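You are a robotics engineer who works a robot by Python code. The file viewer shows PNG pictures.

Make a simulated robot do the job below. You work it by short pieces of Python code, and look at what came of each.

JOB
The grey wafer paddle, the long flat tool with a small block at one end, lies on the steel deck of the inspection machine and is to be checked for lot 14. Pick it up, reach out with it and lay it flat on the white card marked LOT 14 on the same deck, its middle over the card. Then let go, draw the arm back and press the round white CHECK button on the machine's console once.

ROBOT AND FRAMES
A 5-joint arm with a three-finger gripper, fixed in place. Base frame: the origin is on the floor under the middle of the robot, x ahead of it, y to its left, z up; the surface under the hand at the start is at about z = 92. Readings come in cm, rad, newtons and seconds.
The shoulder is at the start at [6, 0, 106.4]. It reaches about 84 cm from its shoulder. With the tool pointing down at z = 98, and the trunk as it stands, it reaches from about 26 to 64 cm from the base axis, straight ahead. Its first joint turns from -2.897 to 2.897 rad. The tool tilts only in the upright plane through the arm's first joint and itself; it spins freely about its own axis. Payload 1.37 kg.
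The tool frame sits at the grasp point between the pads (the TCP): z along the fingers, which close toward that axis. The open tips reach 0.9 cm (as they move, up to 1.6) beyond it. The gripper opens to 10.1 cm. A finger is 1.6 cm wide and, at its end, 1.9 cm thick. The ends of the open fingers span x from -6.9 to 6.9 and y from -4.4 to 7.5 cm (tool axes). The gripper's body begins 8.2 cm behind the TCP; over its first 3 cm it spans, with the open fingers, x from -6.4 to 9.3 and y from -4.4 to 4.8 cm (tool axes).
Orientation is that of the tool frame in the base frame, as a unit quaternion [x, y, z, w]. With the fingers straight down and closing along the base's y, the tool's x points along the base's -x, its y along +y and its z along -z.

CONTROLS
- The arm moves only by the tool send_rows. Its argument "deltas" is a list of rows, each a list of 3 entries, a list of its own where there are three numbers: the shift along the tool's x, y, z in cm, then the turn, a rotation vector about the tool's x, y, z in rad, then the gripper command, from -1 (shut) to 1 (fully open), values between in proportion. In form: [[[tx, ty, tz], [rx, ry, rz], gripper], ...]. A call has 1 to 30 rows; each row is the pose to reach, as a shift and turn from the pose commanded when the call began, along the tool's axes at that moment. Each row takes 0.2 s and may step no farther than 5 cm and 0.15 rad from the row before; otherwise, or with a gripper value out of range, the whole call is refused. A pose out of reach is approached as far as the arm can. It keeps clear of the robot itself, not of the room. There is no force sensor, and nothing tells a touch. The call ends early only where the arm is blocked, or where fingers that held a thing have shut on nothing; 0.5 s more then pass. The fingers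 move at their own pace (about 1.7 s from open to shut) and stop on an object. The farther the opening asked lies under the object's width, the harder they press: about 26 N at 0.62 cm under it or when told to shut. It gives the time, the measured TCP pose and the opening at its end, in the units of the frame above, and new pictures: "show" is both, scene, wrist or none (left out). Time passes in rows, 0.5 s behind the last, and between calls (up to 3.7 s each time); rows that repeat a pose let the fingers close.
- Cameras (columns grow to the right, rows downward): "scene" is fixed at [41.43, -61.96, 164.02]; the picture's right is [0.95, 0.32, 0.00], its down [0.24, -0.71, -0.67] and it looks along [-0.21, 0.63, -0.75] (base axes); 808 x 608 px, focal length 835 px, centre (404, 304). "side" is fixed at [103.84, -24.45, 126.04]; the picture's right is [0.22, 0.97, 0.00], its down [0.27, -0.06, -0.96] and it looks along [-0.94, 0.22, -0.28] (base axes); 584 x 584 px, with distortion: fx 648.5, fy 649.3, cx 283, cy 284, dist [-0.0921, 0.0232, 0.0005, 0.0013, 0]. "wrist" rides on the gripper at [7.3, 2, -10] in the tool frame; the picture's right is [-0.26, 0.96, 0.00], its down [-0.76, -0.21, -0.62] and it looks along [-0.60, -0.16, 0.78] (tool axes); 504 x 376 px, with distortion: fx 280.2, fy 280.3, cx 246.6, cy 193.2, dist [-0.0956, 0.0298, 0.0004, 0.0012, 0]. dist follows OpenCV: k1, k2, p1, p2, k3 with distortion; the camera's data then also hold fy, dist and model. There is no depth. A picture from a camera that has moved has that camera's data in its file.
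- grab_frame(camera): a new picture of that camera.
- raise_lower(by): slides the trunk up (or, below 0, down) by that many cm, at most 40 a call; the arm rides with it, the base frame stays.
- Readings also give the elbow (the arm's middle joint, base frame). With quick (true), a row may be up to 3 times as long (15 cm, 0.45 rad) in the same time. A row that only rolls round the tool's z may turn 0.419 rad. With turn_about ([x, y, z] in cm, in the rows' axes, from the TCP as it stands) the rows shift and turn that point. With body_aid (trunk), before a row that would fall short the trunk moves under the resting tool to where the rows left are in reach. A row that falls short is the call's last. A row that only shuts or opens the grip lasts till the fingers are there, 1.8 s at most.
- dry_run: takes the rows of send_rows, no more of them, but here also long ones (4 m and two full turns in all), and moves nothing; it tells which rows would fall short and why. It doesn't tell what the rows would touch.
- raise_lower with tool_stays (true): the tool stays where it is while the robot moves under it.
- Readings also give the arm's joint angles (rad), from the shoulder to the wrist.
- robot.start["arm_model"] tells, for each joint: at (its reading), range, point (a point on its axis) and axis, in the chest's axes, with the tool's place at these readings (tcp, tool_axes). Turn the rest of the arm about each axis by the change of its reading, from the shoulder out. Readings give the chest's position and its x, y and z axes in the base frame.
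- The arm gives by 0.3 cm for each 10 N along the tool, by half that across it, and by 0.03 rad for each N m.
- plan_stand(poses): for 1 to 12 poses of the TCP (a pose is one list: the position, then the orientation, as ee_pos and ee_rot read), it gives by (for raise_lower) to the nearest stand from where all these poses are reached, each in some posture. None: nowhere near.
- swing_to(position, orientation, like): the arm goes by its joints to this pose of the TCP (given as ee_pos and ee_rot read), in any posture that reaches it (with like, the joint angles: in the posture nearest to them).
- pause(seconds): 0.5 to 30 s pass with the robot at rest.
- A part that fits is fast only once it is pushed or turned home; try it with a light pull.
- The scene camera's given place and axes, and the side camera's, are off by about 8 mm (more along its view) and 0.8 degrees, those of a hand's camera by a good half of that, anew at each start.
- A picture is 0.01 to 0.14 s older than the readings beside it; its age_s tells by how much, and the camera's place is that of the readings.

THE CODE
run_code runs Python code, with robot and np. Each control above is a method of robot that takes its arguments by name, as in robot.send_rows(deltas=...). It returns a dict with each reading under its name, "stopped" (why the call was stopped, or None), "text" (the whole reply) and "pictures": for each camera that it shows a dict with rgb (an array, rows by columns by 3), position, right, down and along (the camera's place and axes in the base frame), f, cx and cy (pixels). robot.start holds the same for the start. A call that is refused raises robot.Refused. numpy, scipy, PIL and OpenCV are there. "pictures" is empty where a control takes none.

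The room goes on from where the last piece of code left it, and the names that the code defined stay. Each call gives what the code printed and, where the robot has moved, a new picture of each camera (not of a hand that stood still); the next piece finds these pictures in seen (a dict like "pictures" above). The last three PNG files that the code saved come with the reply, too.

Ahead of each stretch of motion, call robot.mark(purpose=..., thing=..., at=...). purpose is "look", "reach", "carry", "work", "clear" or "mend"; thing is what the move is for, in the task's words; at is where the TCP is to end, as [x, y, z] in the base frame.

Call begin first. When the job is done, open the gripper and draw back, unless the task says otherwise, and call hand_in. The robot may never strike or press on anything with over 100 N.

Request:
begin()

```text
The code runs in /workdir/runs/start0.
t: 0.0
ee_pos: [47.73, -12.37, 120.55]
ee_rot: [-0.001, 1.0, 0.0, 0.001]
grip_width: 9.84
joint angles: [0.291, 0.478, 0.0, 0.866, 0.0, 1.798, -0.29]
elbow: [23.79, -5.61, 134.91]
trunk travel left (down, up): [-46.3, 12.7]
chest position: [-0.08, -0.05, 106.46]
chest axes: [[1.0, -0.0002, 0.0], [0.0002, 1.0, -0.0004], [0.0, 0.0004, 1.0]]
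at 0 s; pictures: scene, wrist, side
```

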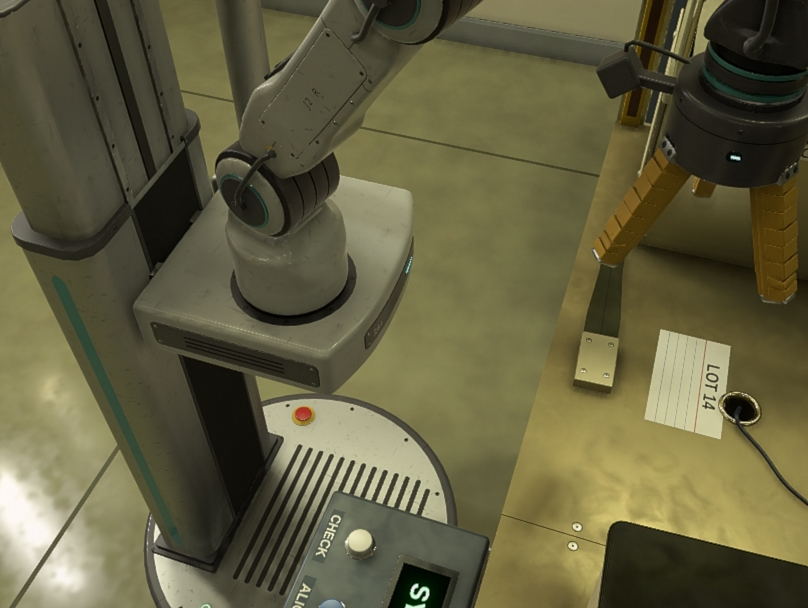

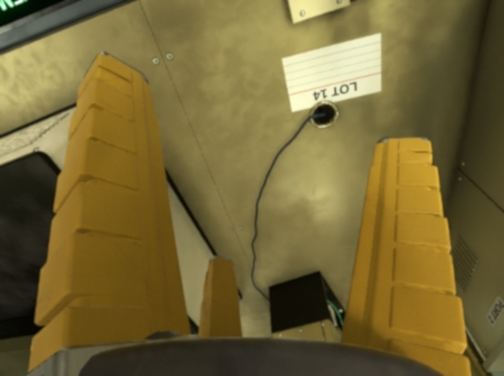

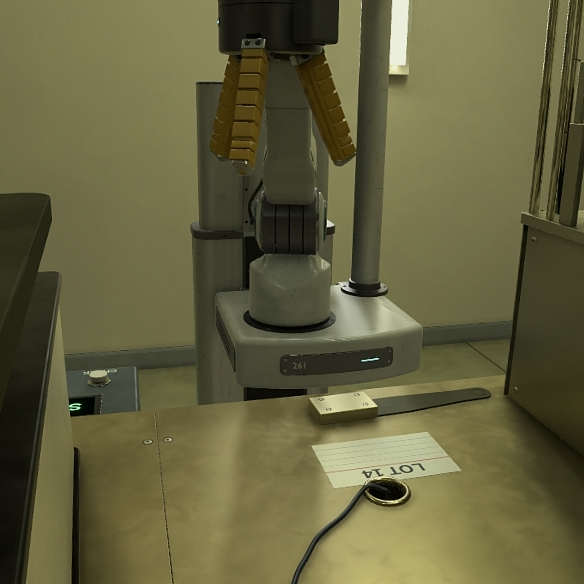

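```python
from PIL import Image
import cv2, json
S=robot.start
for k,v in S.items():
    if k!='pictures': print(k, v)
for k,p in S['pictures'].items():
    print(k,{a:b for a,b in p.items() if a!='rgb'})
def crop(p,box,s,name):
    im=Image.fromarray(p['rgb']).crop(box)
    im=im.resize((im.width*s,im.height*s),Image.BICUBIC); im.save(name)
P=S['pictures']
crop(P['scene'],(550,230,790,460),4,'a.png')
crop(P['side'],(290,370,510,520),5,'b.png')
crop(P['scene'],(270,470,510,608),4,'c.png')
```

```text
stopped None
text t: 0.0
ee_pos: [47.73, -12.37, 120.55]
ee_rot: [-0.001, 1.0, 0.0, 0.001]
grip_width: 9.84
joint angles: [0.291, 0.478, 0.0, 0.866, 0.0, 1.798, -0.29]
elbow: [23.79, -5.61, 134.91]
trunk travel left (down, up): [-46.3, 12.7]
chest position: [-0.08, -0.05, 106.46]
chest axes: [[1.0, -0.0002, 0.0], [0.0002, 1.0, -0.0004], [0.0, 0.0004, 1.0]]
t 0.0
ee_pos [47.73, -12.37, 120.55]
ee_rot [-0.001, 1.0, 0.0, 0.001]
grip_width 9.84
joint angles [0.291, 0.478, 0.0, 0.866, 0.0, 1.798, -0.29]
elbow [23.79, -5.61, 134.91]
trunk travel left (down, up) [-46.3, 12.7]
chest position [-0.08, -0.05, 106.46]
chest axes [[1.0, -0.0002, 0.0], [0.0002, 1.0, -0.0004], [0.0, 0.0004, 1.0]]
arm_model {'at': [0.29077, 0.47822, 0.0, 0.86568, 0.0, 1.79769, -0.2906], 'range': [[-2.86234, 2.86234], [-1.46608, 2.05949], [0.0, 0.0], [0.03491, 2.56563], [0.0, 0.0], [-2.00713, 2.00713], [-3.00197, 3.00197]], 'point': [[6.0, -0.03, -15.63], [6.0, -0.04, 0.01], [10.47, -1.38, 9.0], [23.87, -5.4, 28.38], [30.98, -7.53, 33.68], [47.69, -12.53, 37.71], [47.69, -12.52, 30.71]], 'axis': [[0.0, 0.0004, -1.0], [0.2866, 0.958, 0.0003], [0.0, 0.0, 0.0], [0.2866, 0.958, 0.0003], [0.0, 0.0, 0.0], [0.2866, 0.958, 0.0003], [-0.0001, 0.0004, -1.0]], 'slides': [False, False, False, False, False, False, False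], 'tcp': [47.69, -12.52, 14.22], 'tool_axes': [[-1.0, 0.0002, 0.0001], [0.0002, 1.0, 0.0004], [-0.0001, 0.0004, -1.0]]}
scene {'position': array([ 41.43, -61.96, 164.02]), 'right': array([0.9469, 0.3216, 0.    ]), 'down': array([ 0.2399, -0.7064, -0.666 ]), 'along': array([-0.2141,  0.6306, -0.746 ]), 'f': 835.2, 'cx': 404.0, 'cy': 304.0, 'age_s': 0.092}
wrist {'position': array([ 40.38, -10.46, 130.69]), 'right': array([ 0.2647,  0.9643, -0.0012]), 'down': array([ 0.7569, -0.2069,  0.6199]), 'along': array([ 0.5975, -0.1651, -0.7846]), 'f': 280.2, 'cx': 246.6, 'cy': 193.2, 'fy': 280.3, 'dist': array([-0.0956,  0.0298,  0.0004,  0.0012,  0.    ]), 'model': 'radial', 'age_s': 0.024}
side {'position': array([103.84, -24.45, 126.04]), 'right': array([0.2245, 0.9745, 0.    ]), 'down': array([ 0.2719, -0.0627, -0.9603]), 'along': array([-0.9357,  0.2156, -0.2791]), 'f': 648.5, 'cx': 283.0, 'cy': 284.0, 'fy': 649.3, 'dist': array([-0.0921,  0.0232,  0.0005,  0.0013,  0.    ]), 'model': 'radial', 'age_s': 0.088}
at 0 s; pictures: a.png, b.png, c.png
```

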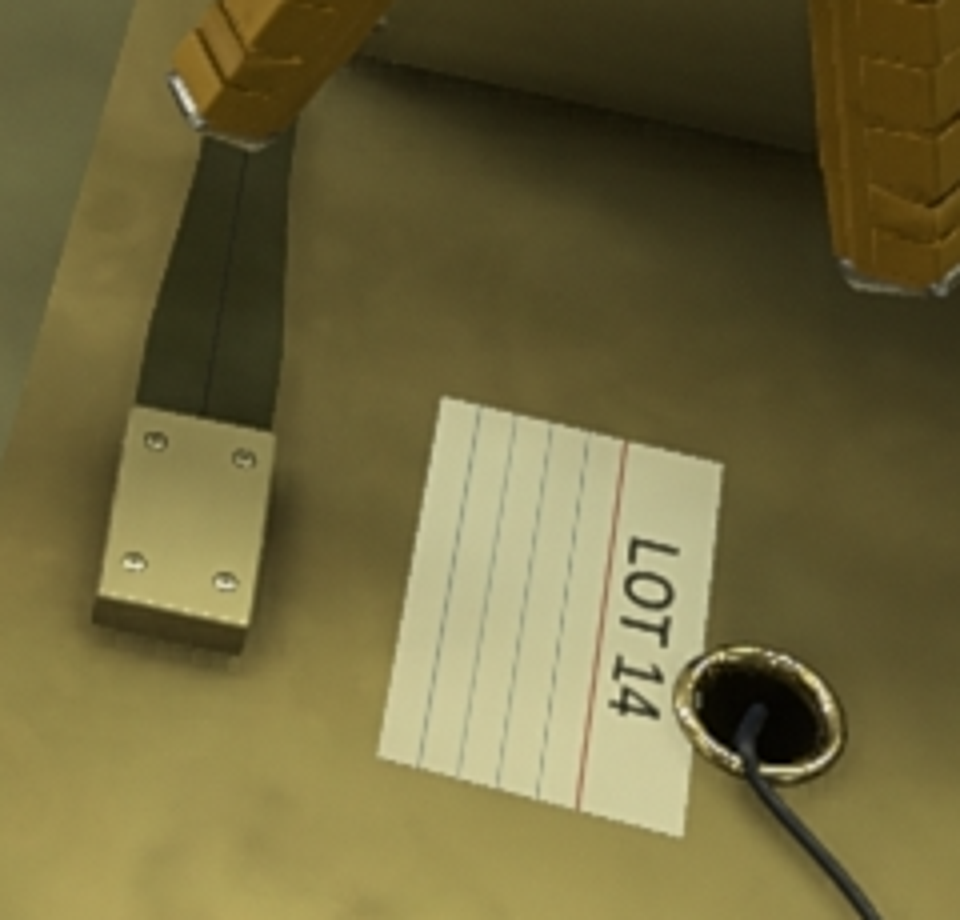

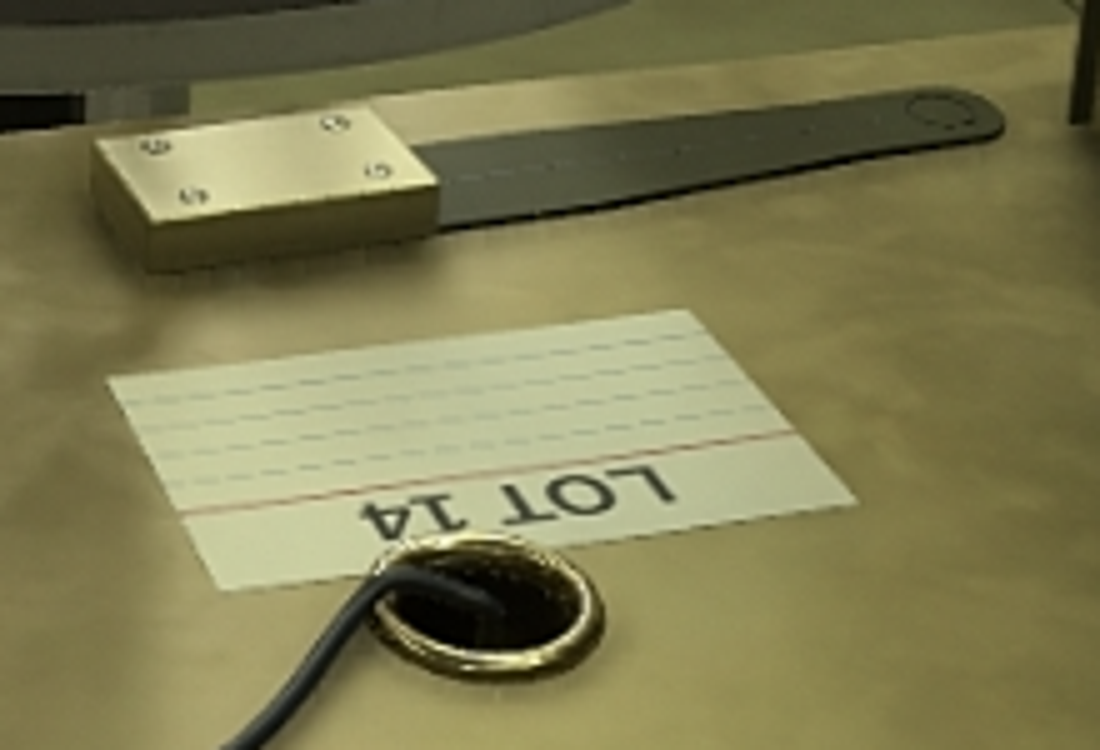

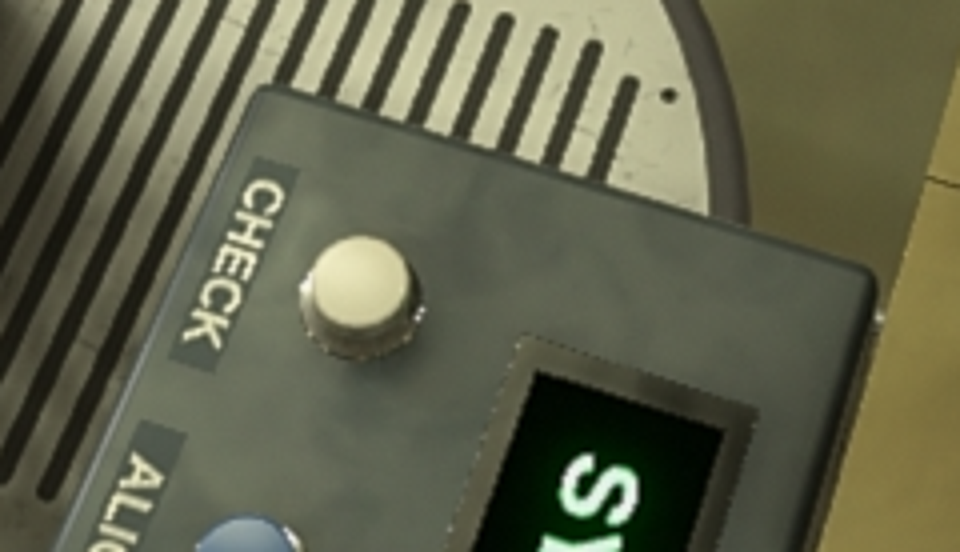

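```python
crop(P['wrist'],(260,0,400,140),7,'a.png')
crop(P['side'],(55,350,195,460),7,'b.png')
crop(P['side'],(190,0,380,190),5,'c.png')
def ray(p,uv):
    u,v=uv
    K=np.array([[p['f'],0,p['cx']],[0,p.get('fy',p['f']),p['cy']],[0,0,1]])
    d=np.array(p.get('dist',np.zeros(5)),float)
    x,y=cv2.undistortPoints(np.array([[[u,v]]],float),K,d)[0,0]
    r=x*np.array(p['right'])+y*np.array(p['down'])+np.array(p['along'])
    return np.array(p['position'],float), r/np.linalg.norm(r)
def onz(p,uv,z):
    o,r=ray(p,uv); return o+r*(z-o[2])/r[2]
def tri(*obs):
    A=np.zeros((3,3));b=np.zeros(3);R=[]
    for p,uv in obs:
        o,r=ray(p,uv);M=np.eye(3)-np.outer(r,r);A+=M;b+=M@o;R.append((o,M))
    X=np.linalg.solve(A,b)
    return X.round(2),[round(float(np.linalg.norm(M@(X-o))),2) for o,M in R]
def proj(p,X):
    X=np.atleast_2d(np.array(X,float))-p['position']
    C=np.stack([X@p['right'],X@p['down'],X@p['along']],1)
    K=np.array([[p['f'],0,p['cx']],[0,p.get('fy',p['f']),p['cy']],[0,0,1]])
    return cv2.projectPoints(C,np.zeros(3),np.zeros(3),K,np.array(p.get('dist',np.zeros(5)),float))[0][:,0]
sc=lambda x,y:(550+x/4,230+y/4)
sd=lambda x,y:(290+x/5,370+y/5)
pts={'card_near_left':(sc(443,396),sd(688,309)),'card_far_left':(sc(724,465),sd(858,503)),'card_far_right':(sc(683,837),sd(221,591)),'card_near_right':(sc(378,756),sd(106,379)),
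'blk_nl':(sc(134,406),sd(366,104)),'blk_fl':(sc(275,432),sd(439,183)),'blk_fr':(sc(248,627),sd(152,223)),'blk_nr':(sc(97,596),sd(93,141)),
's_nl':(sc(155,441),sd(335,123)),'s_fl':(sc(244,459),sd(377,170)),'s_fr':(sc(226,581),sd(193,196)),'s_nr':(sc(134,562),sd(155,146)),
'btn':((270+361/4,470+282/4),(98,374))}
for k,(a,b) in pts.items():
    print(k,tri((P['scene'],a),(P['side'],b)),onz(P['scene'],a,92).round(2),onz(P['side'],b,92).round(2))
```

```text
card_near_left (array([49.23,  3.54, 92.99]), [0.14, 0.14]) [49.34  4.64 92.  ] [47.77  4.19 92.  ]
card_far_left (array([56.78,  3.47, 93.03]), [0.15, 0.15]) [57.02  4.62 92.  ] [55.47  4.13 92.  ]
card_far_right (array([56.72, -8.93, 92.99]), [0.05, 0.05]) [56.94 -8.13 92.  ] [55.35 -8.52 92.  ]
card_near_right (array([49.2 , -8.96, 92.98]), [0.07, 0.07]) [49.3  -8.15 92.  ] [47.65 -8.57 92.  ]
blk_nl (array([41.19, -0.71, 94.34]), [0.09, 0.09]) [41.18  1.48 92.  ] [36.71  0.92 92.  ]
blk_fl (array([44.97, -0.36, 94.24]), [0.14, 0.14]) [45.08  1.81 92.  ] [41.02  1.14 92.  ]
blk_fr (array([45.34, -6.93, 94.2 ]), [0.05, 0.05]) [45.46 -5.13 92.  ] [41.38 -5.79 92.  ]
blk_nr (array([41.47, -7.19, 94.23]), [0.02, 0.02]) [41.47 -5.41 92.  ] [37.13 -6.   92.  ]
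s_nl (array([41.95, -1.72, 94.33]), [0.08, 0.08]) [41.97  0.41 92.  ] [37.52 -0.15 92.  ]
s_fl (array([44.32, -1.58, 94.33]), [0.09, 0.09]) [44.42  0.56 92.  ] [ 4.007e+01 -2.000e-02  9.200e+01]
s_fr (array([44.56, -5.78, 94.32]), [0.08, 0.08]) [44.65 -3.8  92.  ] [40.34 -4.52 92.  ]
s_nr (array([42.18, -5.94, 94.35]), [0.07, 0.07]) [42.2  -3.96 92.  ] [37.71 -4.65 92.  ]
btn (array([ 26.51, -30.42,  92.8 ]), [0.02, 0.02]) [ 26.34 -30.08  92.  ] [ 24.61 -30.55  92.  ]
at 0 s; pictures: a.png, b.png, c.png
```

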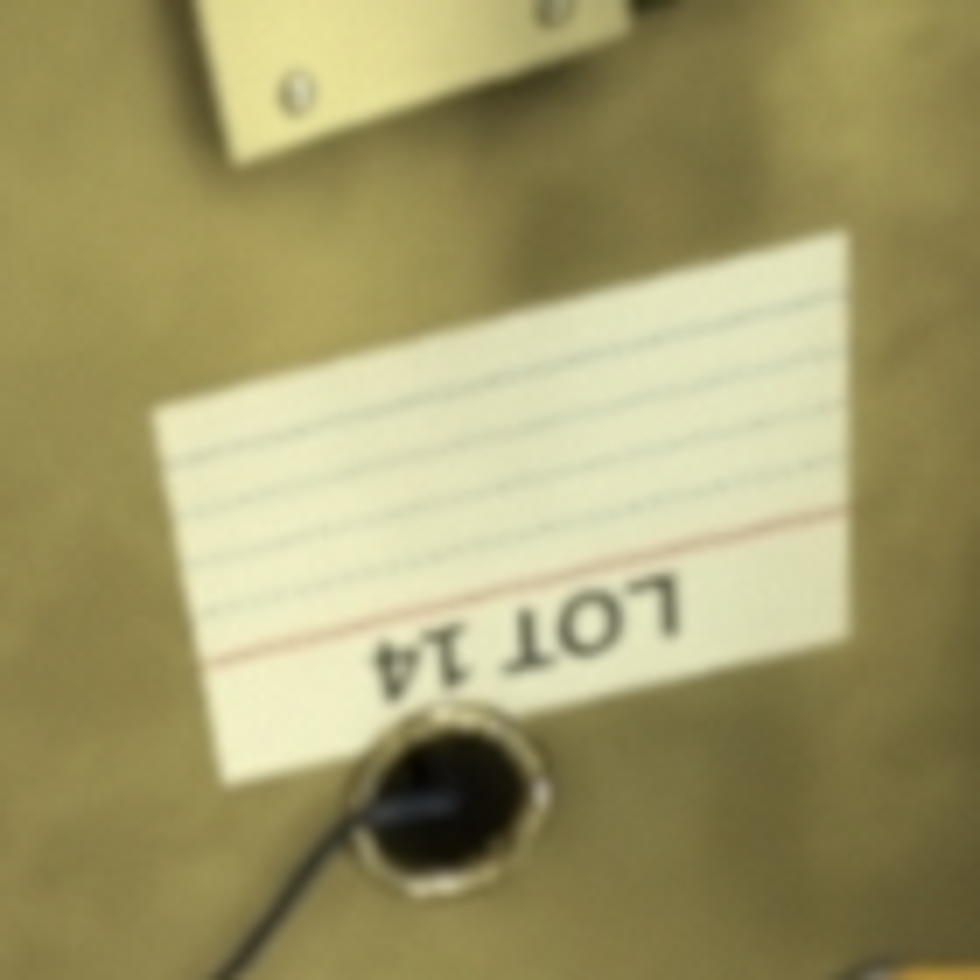

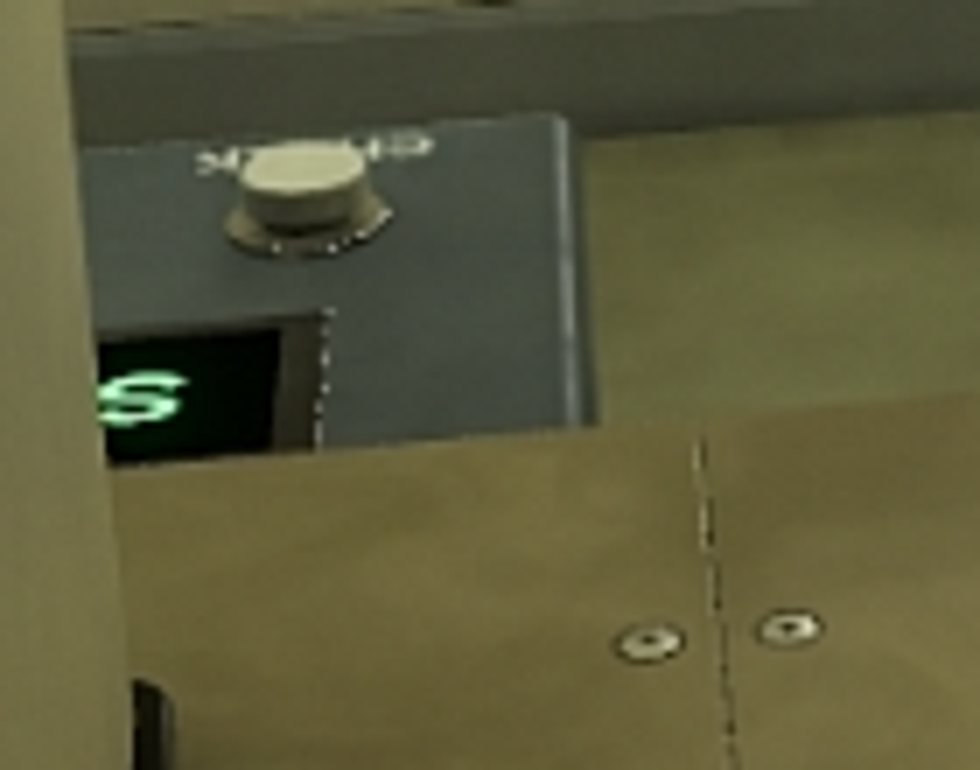

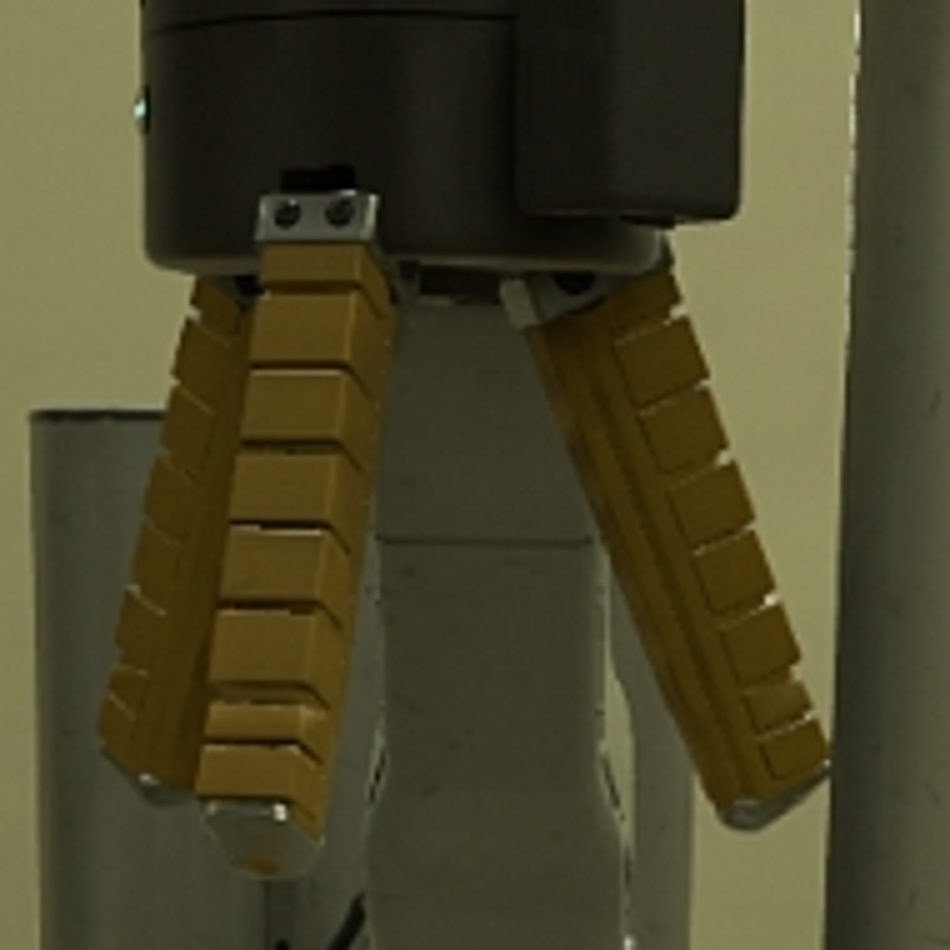

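```python
from scipy.spatial.transform import Rotation as Rot, Slerp
from scipy.optimize import least_squares
wr=lambda x,y:(260+x/7,y/7)
W0={'card_near_left':wr(848,229),'card_far_left':wr(850,636),'card_far_right':wr(224,786),'card_near_right':wr(152,410),'blk_fr':wr(235,168),'blk_fl':wr(632,34),'s_fr':wr(297,93),'s_fl':wr(553,8)}
for k,uv in W0.items():
    print(k,tri((P['scene'],pts[k][0]),(P['side'],pts[k][1]),(P['wrist'],uv)),onz(P['wrist'],uv,92 if 'card' in k else 93.3).round(2))
print('tip',onz(P['side'],sd(1000,118),93.2),'ring',onz(P['side'],sd(941,110),93.2))
print('housing',onz(P['side'],(505,395),93),onz(P['side'],(583,456),93),onz(P['scene'],(640,245),93),onz(P['scene'],(752,268),93))
print('grommet',tri((P['scene'],sc(760,713)),(P['side'],sd(486,605))))
print('deck screws',tri((P['scene'],(577,527)),(P['side'],(55+790/7,350+628/7))),tri((P['scene'],(573,546)),(P['side'],(55+648/7,350+642/7))))
print('console corner',tri((P['scene'],(270+264/4,470+88/4)),(P['side'],(55+560/7,350+117/7))))
print('dark box corner',tri((P['scene'],(613,522)),(P['side'],(58,272))),tri((P['scene'],(613,522)),(P['side'],(48,195))))
crop(P['scene'],(580,110,808,320),4,'a.png')
crop(P['wrist'],(0,0,504,376),2,'b.png')
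crop(P['side'],(0,0,584,584),2,'c.png')
```

```text
card_near_left (array([49.26,  3.71, 92.99]), [0.02, 0.29, 0.28]) [49.6   4.39 92.  ]
card_far_left (array([56.74,  3.71, 92.96]), [0.07, 0.32, 0.31]) [57.21  4.41 92.  ]
card_far_right (array([56.73, -8.7 , 92.91]), [0.09, 0.26, 0.32]) [57.21 -8.34 92.  ]
card_near_right (array([49.24, -8.72, 92.91]), [0.09, 0.29, 0.36]) [49.59 -8.33 92.  ]
blk_fr (array([45.46, -6.72, 94.18]), [0.15, 0.28, 0.4]) [45.79 -6.27 93.3 ]
blk_fl (array([45.09, -0.2 , 94.27]), [0.13, 0.32, 0.37]) [45.43  0.41 93.3 ]
s_fr (array([44.64, -5.56, 94.29]), [0.11, 0.3, 0.38]) [44.94 -5.08 93.3 ]
s_fl (array([44.43, -1.41, 94.35]), [0.12, 0.27, 0.35]) [44.74 -0.82 93.3 ]
tip [43.26882856 14.04691604 93.2       ] ring [42.55039165 12.92393467 93.2       ]
housing [43.6627002  15.79290551 93.        ] [57.567557   15.96777588 93.        ] [45.14033857 16.41877244 93.        ] [58.27190685 16.75862741 93.        ]
grommet (array([58.27, -4.55, 93.05]), [0.07, 0.07])
deck screws (array([ 44.97, -22.8 ,  92.95]), [0.03, 0.03]) (array([ 44.98, -24.81,  92.99]), [0.01, 0.01])
console corner (array([ 22.23, -25.89,  91.55]), [0.04, 0.04])
dark box corner (array([ 46.31, -31.63, 111.26]), [0.11, 0.11]) (array([ 45.57, -33.3 , 117.2 ]), [1.63, 1.63])
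at 0 s; pictures: a.png, b.png, c.png
```

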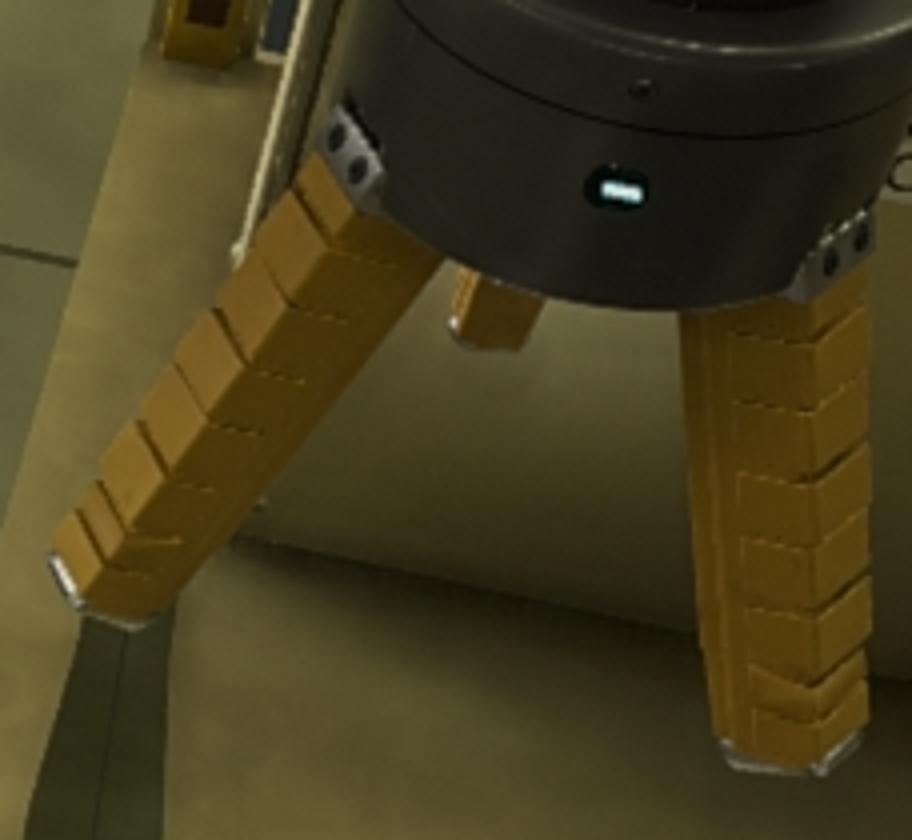

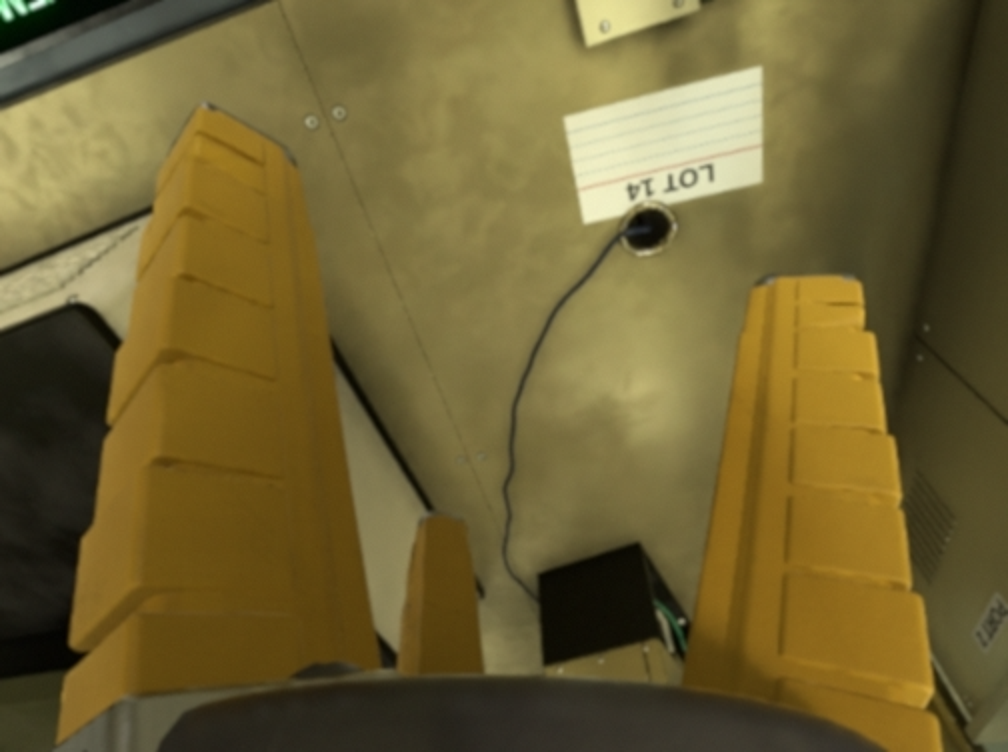

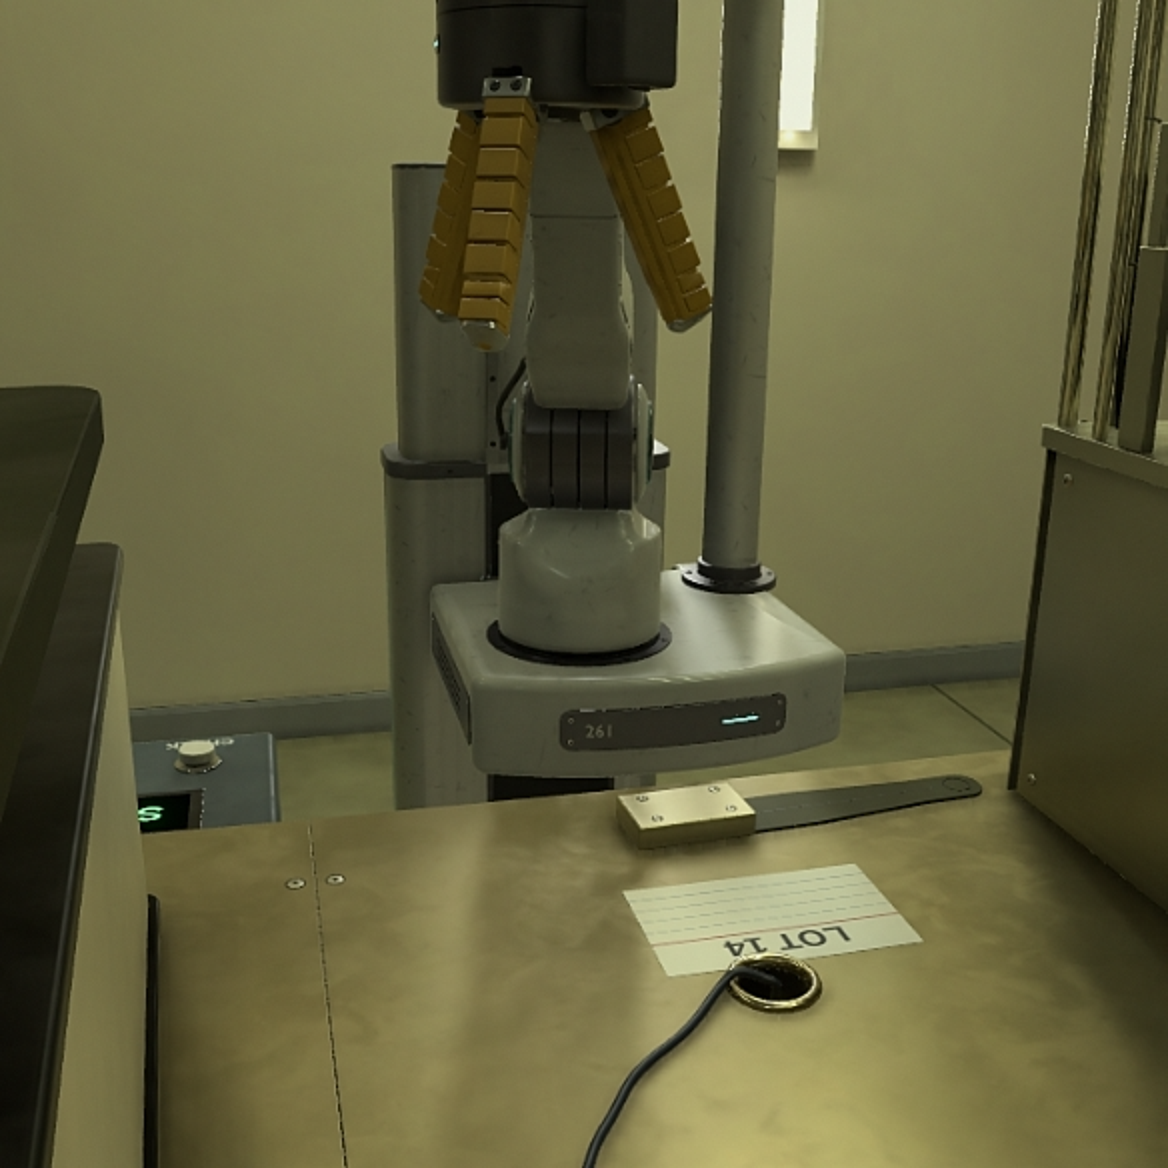

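```python
g1=lambda x,y:(580+x/4,110+y/4)
g2=lambda x,y:(190+x/5,y/5)
for a,b in [(g1(621,190),g2(139,108)),(g1(830,261),g2(288,213)),(g1(861,240),g2(340,212))]:
    X,e=tri((P['scene'],a),(P['side'],b)); print(X-np.array(S['ee_pos']),e)
def down(yaw):  # tool down, tool y at base angle yaw
    y=np.array([np.cos(yaw),np.sin(yaw),0]);z=np.array([0,0,-1.]);return Rot.from_matrix(np.stack([np.cross(y,z),y,z],1))
cmd={'p':np.array(S['ee_pos']),'R':Rot.from_quat(S['ee_rot']),'g':1.0}
def mkrows(poses):
    Ri=cmd['R'].inv()
    return [[Ri.apply(np.array(p)-cmd['p']).tolist(),(Ri*R).as_rotvec().tolist(),float(g)] for p,R,g in poses]
def ease(n):
    t=np.arange(1,n+1)/n; return t*t*(3-2*t)
def line(p,R,g,n):
    sl=Slerp([0,1],Rot.concatenate([cmd['R'],R]))
    return [(cmd['p']+(np.array(p)-cmd['p'])*s,sl(min(s,1)),cmd['g']+(g-cmd['g'])*s) for s in ease(n)]
def go(poses,**k):
    r=robot.send_rows(deltas=mkrows(poses),**k)
    cmd['p'],cmd['R'],cmd['g']=np.array(poses[-1][0],float),poses[-1][1],poses[-1][2]
    print(r['text'],r['stopped']); return r
Rg=down(np.radians(3.0))
path=line([42.6,-3.7,100.0],Rg,1.0,17)
d=robot.dry_run(deltas=mkrows(path)); print(d['text'])
print(robot.plan_stand(poses=[[42.6,-3.7,94]+Rg.as_quat().tolist(),[52.4,-9.5,94]+down(0).as_quat().tolist(),[26.5,-30.4,93]+down(-0.8).as_quat().tolist()])['text'])
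robot.mark(purpose='reach',thing='grey wafer paddle',at=[42.6,-3.7,94.5])
r1=go(path)
```

```text
[-0.22 -4.67 11.51] [0.07, 0.07]
[ 3.39 -2.82  9.61] [0.05, 0.05]
[ 3.85 -2.08  9.59] [0.05, 0.05]
every row is in reach
by: 0.0
t: 3.8
ee_pos: [42.48, -3.74, 99.99]
ee_rot: [0.688, 0.726, -0.001, -0.001]
grip_width: 9.84
joint angles: [0.103, 0.325, 0.0, 1.925, 0.0, 0.895, 1.415]
elbow: [20.1, -1.54, 137.29]
joints allow a turn about the tool's z of: [1.571, -4.363]
trunk travel left (down, up): [-46.3, 12.7]
chest position: [-0.1, -0.03, 106.46]
chest axes: [[1.0, 0.0, 0.0002], [0.0, 1.0, -0.0006], [-0.0002, 0.0006, 1.0]] None
at 4 s; pictures: scene, wrist, side
```

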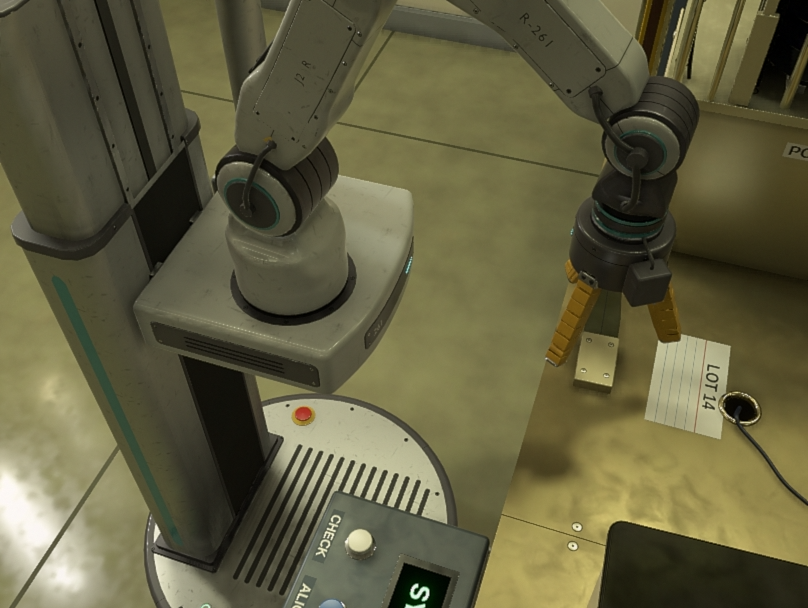

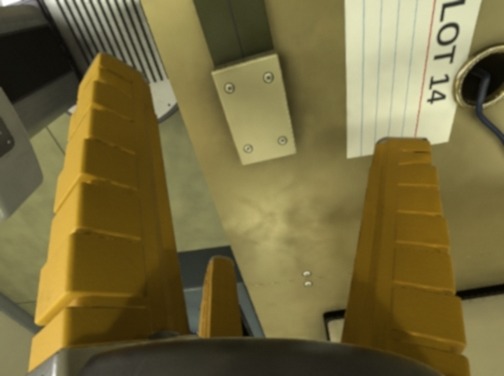

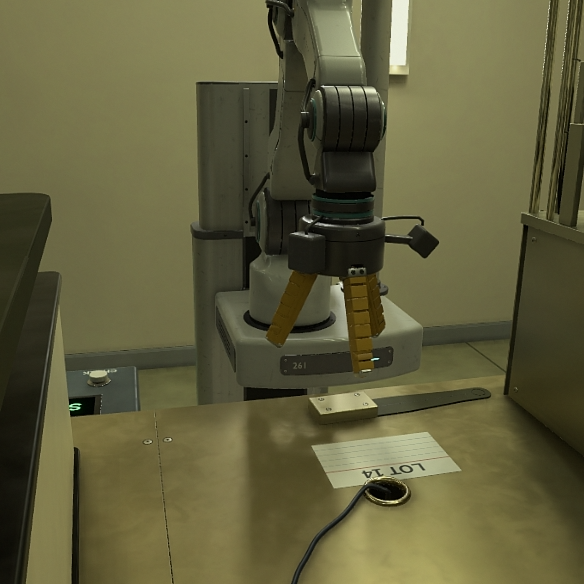

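```python
P1=dict(seen)
print({a:b for a,b in P1['wrist'].items() if a!='rgb'})
crop(P1['wrist'],(195,35,375,175),6,'a.png')
crop(P1['side'],(255,250,405,430),6,'b.png')
crop(P1['scene'],(535,220,695,400),6,'c.png')
def blob(p,uv,r=4,dark=False):
    g=p['rgb'].astype(float).mean(2); x,y=int(round(uv[0])),int(round(uv[1]))
    print(np.round(g[y-r:y+r+1,x-r:x+r+1]).astype(int),x-r,y-r)
blob(P1['wrist'],(307,274));blob(P1['wrist'],(308,283))
```

```text
{'position': array([ 44.1 ,   3.57, 110.08]), 'right': array([ 0.9771, -0.2128, -0.0021]), 'down': array([-0.1655, -0.7662,  0.621 ]), 'along': array([-0.1336, -0.6064, -0.7839]), 'f': 280.2, 'cx': 246.6, 'cy': 193.2, 'fy': 280.3, 'dist': array([-0.0956,  0.0298,  0.0004,  0.0012,  0.    ]), 'model': 'radial', 'age_s': 0.044}
[[111 111 112 113 112 112 109 110 113]
 [110 117 134 143 141 132 116 107 108]
 [123 150 173 179 175 163 137 106 102]
 [139 174 182 172 165 162 140 106  97]
 [132 161 161 140 133 134 122  99  97]
 [112 130 129 118 110 110 103  98 104]
 [109 112 107 102 100 100 101 104 110]
 [115 112 107 105 103 105 108 109 110]
 [117 113 110 108 107 107 109 110 110]] 303 270
[[111 106 106 104 106 107 108 110 110]
 [113 108 107 106 105 103 105 106 109]
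 [111 113 122 129 128 120 109 102 104]
 [112 135 160 171 170 157 133 105  97]
 [120 159 181 178 169 162 145 109  94]
 [117 152 162 147 135 137 130 107  96]
 [108 122 130 120 112 115 112 102 101]
 [106 107 110 110 109 107 105 105 107]
 [111 108 110 109 109 109 110 108 111]] 304 279
at 4 s; pictures: a.png, b.png, c.png
```

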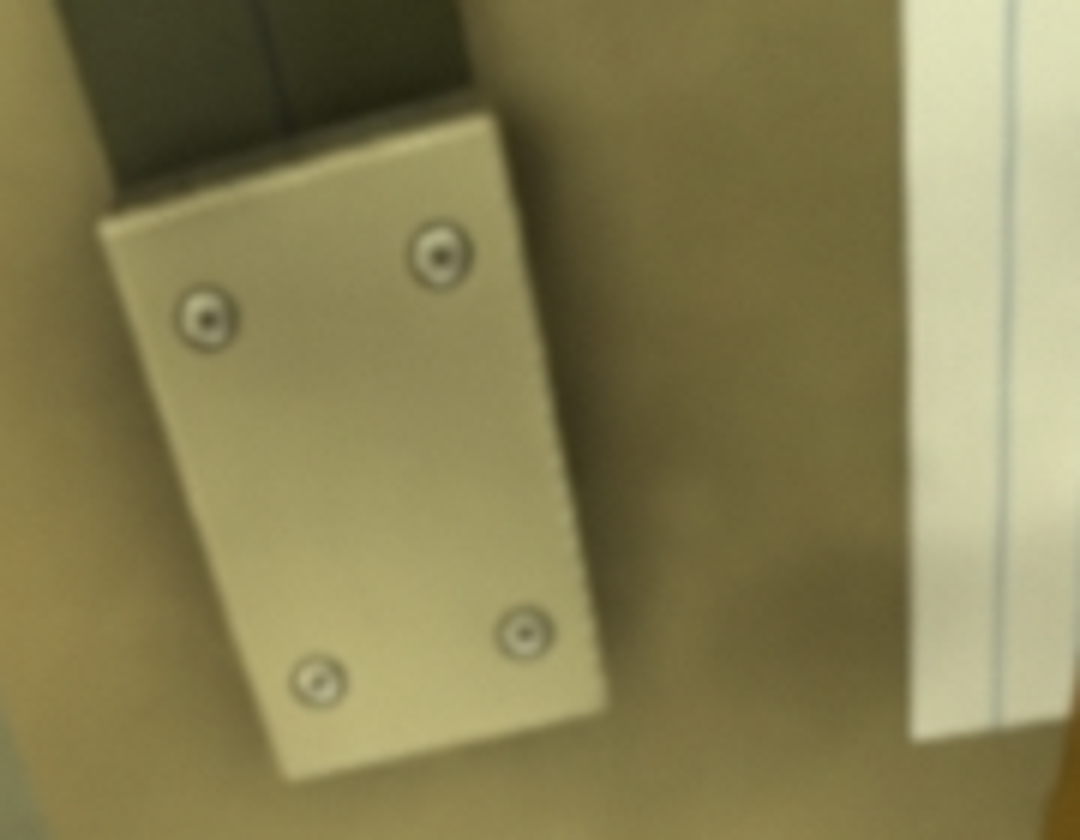

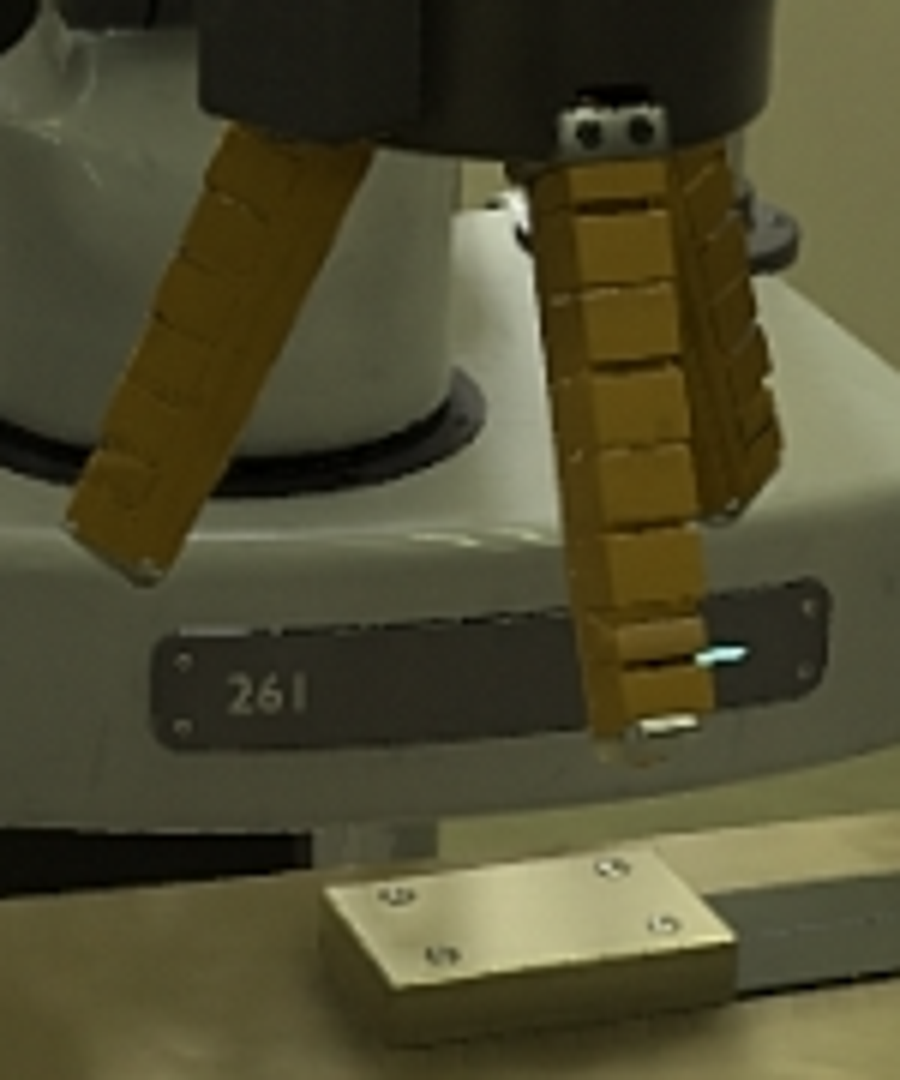

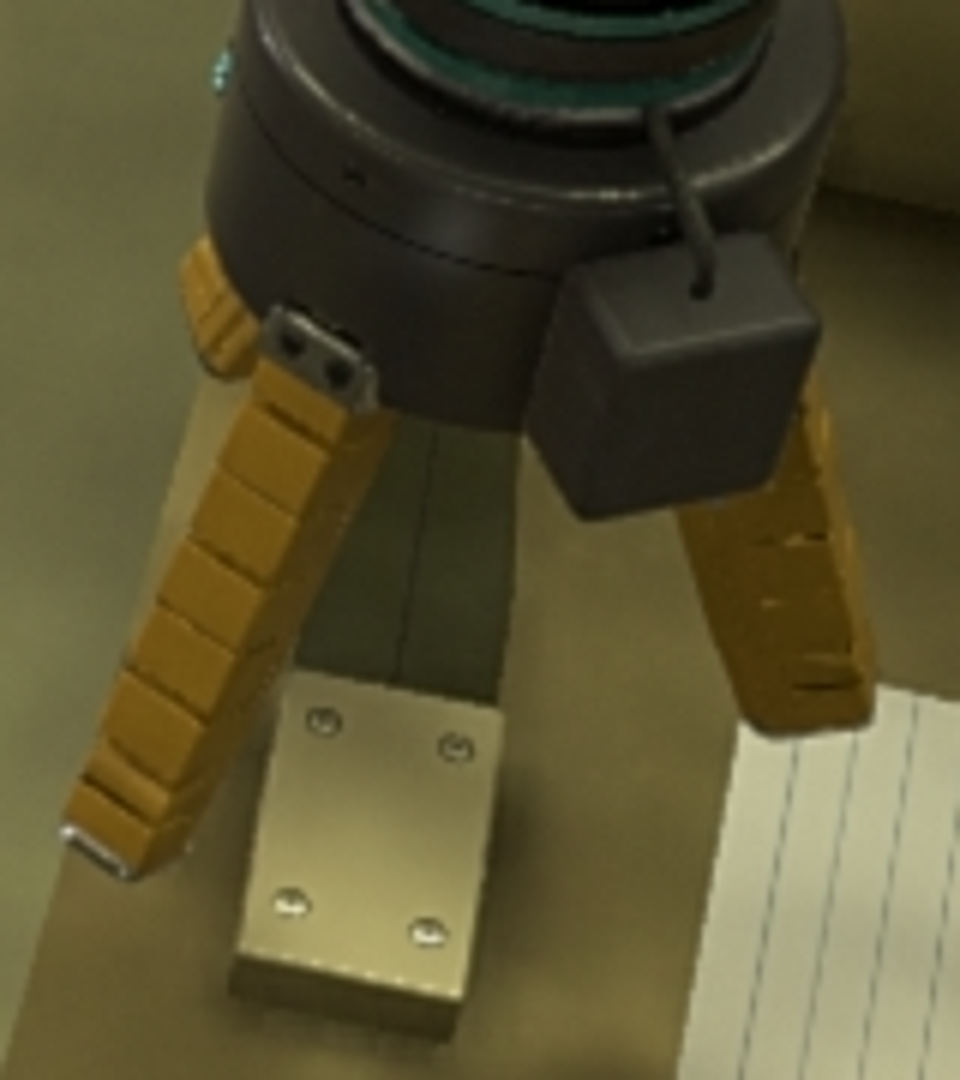

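```python
w1=lambda x,y:(195+x/6,35+y/6); d1=lambda x,y:(255+x/6,250+y/6); c1=lambda x,y:(535+x/6,220+y/6)
poses=[(np.array(S['ee_pos']),Rot.from_quat(S['ee_rot'])),(np.array(r1['ee_pos']),Rot.from_quat(r1['ee_rot']))]
PP=[P,P1]
obs=[]  # (cam, pose idx, name, uv, sigma)
for k,(a,b) in pts.items():
    if k=='btn': b=(55+304/7,350+167/7)
    s=0.8 if k.startswith('blk') else 0.4
    obs+= [('scene',0,k,a,s),('side',0,k,b,s)]
for k,uv in W0.items(): obs.append(('wrist',0,k,uv,0.8 if k.startswith('blk') else 0.5))
for k,uv in {'s_nl':w1(207,318),'s_fl':w1(441,255),'s_fr':w1(525,633),'s_nr':w1(319,680),'blk_nl':w1(97,226),'blk_fl':w1(493,113),'blk_fr':w1(609,709),'blk_nr':w1(286,782),'card_near_right':w1(911,743),'ds1':(307.0,273.8),'ds2':(307.8,283.8)}.items(): obs.append(('wrist',1,k,uv,1.2 if k.startswith('blk') else 0.6))
obs+=[('scene',0,'ds1',(577.3,527),.7),('scene',0,'ds2',(572.8,546.3),.7),('side',0,'ds1',(55+790/7,350+628/7),.4),('side',0,'ds2',(55+648/7,350+642/7),.4),('wrist',0,'ds1',(169.5,56.7),.6),('wrist',0,'ds2',(156,61),.6)]
obs+=[('scene',0,'B+',g1(830,261),.6),('scene',0,'B-',g1(861,240),.6),('side',0,'B+',g2(288,213),.6),('side',0,'B-',g2(340,212),.6),('scene',0,'C+',g1(337,136),.6),('scene',0,'C-',g1(358,171),.6),
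('side',1,'A+',d1(588,133),.6),('side',1,'A-',d1(641,130),.6),('scene',1,'B+',c1(292,345),.6),('scene',1,'B-',c1(337,373),.6),
('scene',0,'LED',g1(621,190),.8),('side',0,'LED',g2(139,108),.8),('scene',1,'LED',c1(220,73),.8),
('side',0,'At',g2(745,830),1.5),('side',0,'Bt',g2(262,879),1.5),('side',1,'Bt',d1(150,586),1.5),('side',1,'At',d1(635,768),1.5),('side',1,'Ct',d1(718,526),1.5)]
init={k:tri((P['scene'],a),(P['side'],b))[0] for k,(a,b) in pts.items()}
init['ds1']=np.array([45,-22.8,93]);init['ds2']=np.array([45,-24.8,93])
ANG={'A':90,'B':210,'C':330}
def adj(p,dp,dr):
    q=dict(p);R=Rot.from_rotvec(dr);q['position']=p['position']+dp
    for a in('right','down','along'): q[a]=R.apply(p[a])
    return q
def camfix(c,p,x,R=None):
    i={'scene':0,'side':6,'wrist':12}[c];dp,dr=x[i:i+3],x[i+3:i+6]
    if c=='wrist': dp,dr=R.apply(dp),R.apply(dr)
    return adj(p,dp,dr)
def BA(verbose=True):
    names=list(init);n=len(poses);o0=26;o1=o0+6*n
    x0=np.concatenate([np.zeros(18),[4.4,.45,-9.6,4.6,-11.5,6.0,0.9,92.7],np.zeros(6*n)]+[init[k] for k in names])
    def res(x):
        r=[];X=dict(zip(names,x[o1:].reshape(-1,3)));E=x[o0:o1].reshape(-1,6)
        for c,i,k,uv,s in obs:
            p0,R=poses[i];dR=Rot.from_rotvec(E[i,3:])
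            cam=camfix(c,PP[i][c],x,R)
            if c=='wrist':
                v=cam['position']-p0;cam=adj(cam,E[i,:3]+dR.apply(v)-v,E[i,3:])
            if k in X: Y=X[k]
            else:
                if k=='LED': L=np.array([0,-x[21],x[22]])
                else:
                    a=np.radians(ANG[k[0]]);e=np.array([np.cos(a),np.sin(a),0]);t=np.array([-np.sin(a),np.cos(a),0])
                    L=e*x[23]+[0,0,x[24]] if k[1]=='t' else e*x[18]+t*x[19]*(1 if k[1]=='+' else -1)+[0,0,x[20]]
                Y=p0+E[i,:3]+(dR*R).apply(L)
            r+=list((proj(cam,Y)[0]-uv)/s)
        r+=list(x[:18]/np.array([.7]*3+[.01]*3+[.7]*3+[.01]*3+[.35]*3+[.006]*3))
        r+=list((E/np.array([.04]*3+[.0015]*3)).ravel())
        r.append((x[24]-0.88)/0.07)
        r+=[(X[k][2]-x[25])/0.04 for k in names if k.startswith('card') or k.startswith('ds')]
        return np.array(r)
    s=least_squares(res,x0,loss='soft_l1',f_scale=2)
    sd_=np.sqrt(np.diag(np.linalg.inv(s.jac.T@s.jac)))
    np.set_printoptions(suppress=True,precision=3)
    print('rms',np.sqrt(np.mean(s.fun**2)),'\ncams',s.x[:18].reshape(3,6),'\ngrip',s.x[18:26],sd_[18:26])
    X=dict(zip(names,s.x[o1:].reshape(-1,3)))
    for j,k in enumerate(names): print(k,X[k].round(2),sd_[o1+3*j:o1+3*j+3].round(2))
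    return s.x,X
xb,X=BA()
bc=np.mean([X[k] for k in X if k.startswith('blk')],0);print(bc,np.mean([X[k] for k in X if k.startswith('s_')],0))
v=X['s_nl']+X['s_fl']-X['s_nr']-X['s_fr'];print('yaw',np.degrees(np.arctan2(-v[0],v[1])))
SD=camfix('side',P['side'],xb);SC=camfix('scene',P['scene'],xb)
ring=onz(SD,sd(941,110),xb[25]+.2);print(ring,np.degrees(np.arctan2(-(ring-bc)[0],(ring-bc)[1])),onz(SD,sd(992,106),xb[25]+.2))
```

```text
rms 0.4063730296061615 
cams [[ 0.648  0.463  0.046 -0.005  0.007  0.003]
 [ 0.588  0.014 -0.051  0.007 -0.006 -0.003]
 [ 0.345 -0.004 -0.273  0.002  0.001 -0.002]] 
grip [  4.47    0.437  -9.388   4.451 -11.28    6.512   0.89   92.2  ] [0.029 0.018 0.1   0.056 0.113 0.1   0.069 0.12 ]
card_near_left [49.18  4.31 92.19] [0.08 0.08 0.12]
card_far_left [56.78  4.26 92.2 ] [0.09 0.09 0.12]
card_far_right [56.78 -8.35 92.21] [0.08 0.07 0.12]
card_near_right [49.18 -8.39 92.21] [0.07 0.06 0.12]
blk_nl [41.09  0.04 93.54] [0.1  0.08 0.15]
blk_fl [44.97  0.29 93.53] [0.08 0.08 0.14]
blk_fr [45.34 -6.35 93.48] [0.08 0.07 0.14]
blk_nr [41.44 -6.58 93.49] [0.09 0.08 0.14]
s_nl [41.9  -1.04 93.58] [0.08 0.07 0.13]
s_fl [44.28 -0.91 93.58] [0.07 0.07 0.12]
s_fr [44.52 -5.16 93.57] [0.07 0.06 0.12]
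s_nr [42.13 -5.29 93.58] [0.08 0.07 0.12]
btn [ 26.34 -29.96  91.9 ] [0.13 0.12 0.15]
ds1 [ 45.03 -22.36  92.2 ] [0.09 0.08 0.12]
ds2 [ 45.01 -24.38  92.19] [0.1  0.08 0.12]
[43.21  -3.152 93.51 ] [43.207 -3.1   93.575]
yaw 3.138642453034488
[42.183 14.105 92.4  ] 3.4037295355138664 [42.269 15.414 92.4  ]
at 4 s; pictures: none, as the robot has not moved
```

```python
Rg=down(np.radians(3.3))
robot.mark(purpose='reach',thing='grey wafer paddle',at=[42.3,-3.17,94.0])
r2=go(line([42.39,-3.14,94.02],Rg,0.55,7))
P2={c:robot.grab_frame(camera=c)['pictures'][c] for c in('scene','side','wrist')}
crop(P2['side'],(270,320,420,450),7,'a.png')
crop(P2['scene'],(535,280,675,420),7,'b.png')
```

```text
t: 5.8
ee_pos: [42.25, -3.13, 94.16]
ee_rot: [0.688, 0.726, -0.002, -0.001]
grip_width: 7.6
joint angles: [0.089, 0.426, 0.0, 2.026, 0.0, 0.695, 1.429]
elbow: [22.92, -1.47, 135.75]
joints allow a turn about the tool's z of: [1.571, -4.363]
trunk travel left (down, up): [-46.3, 12.7]
chest position: [-0.09, -0.03, 106.46]
chest axes: [[1.0, 0.0, 0.0001], [0.0, 1.0, -0.0006], [-0.0001, 0.0006, 1.0]] None
at 6 s; pictures: scene, wrist, side, a.png, b.png
```

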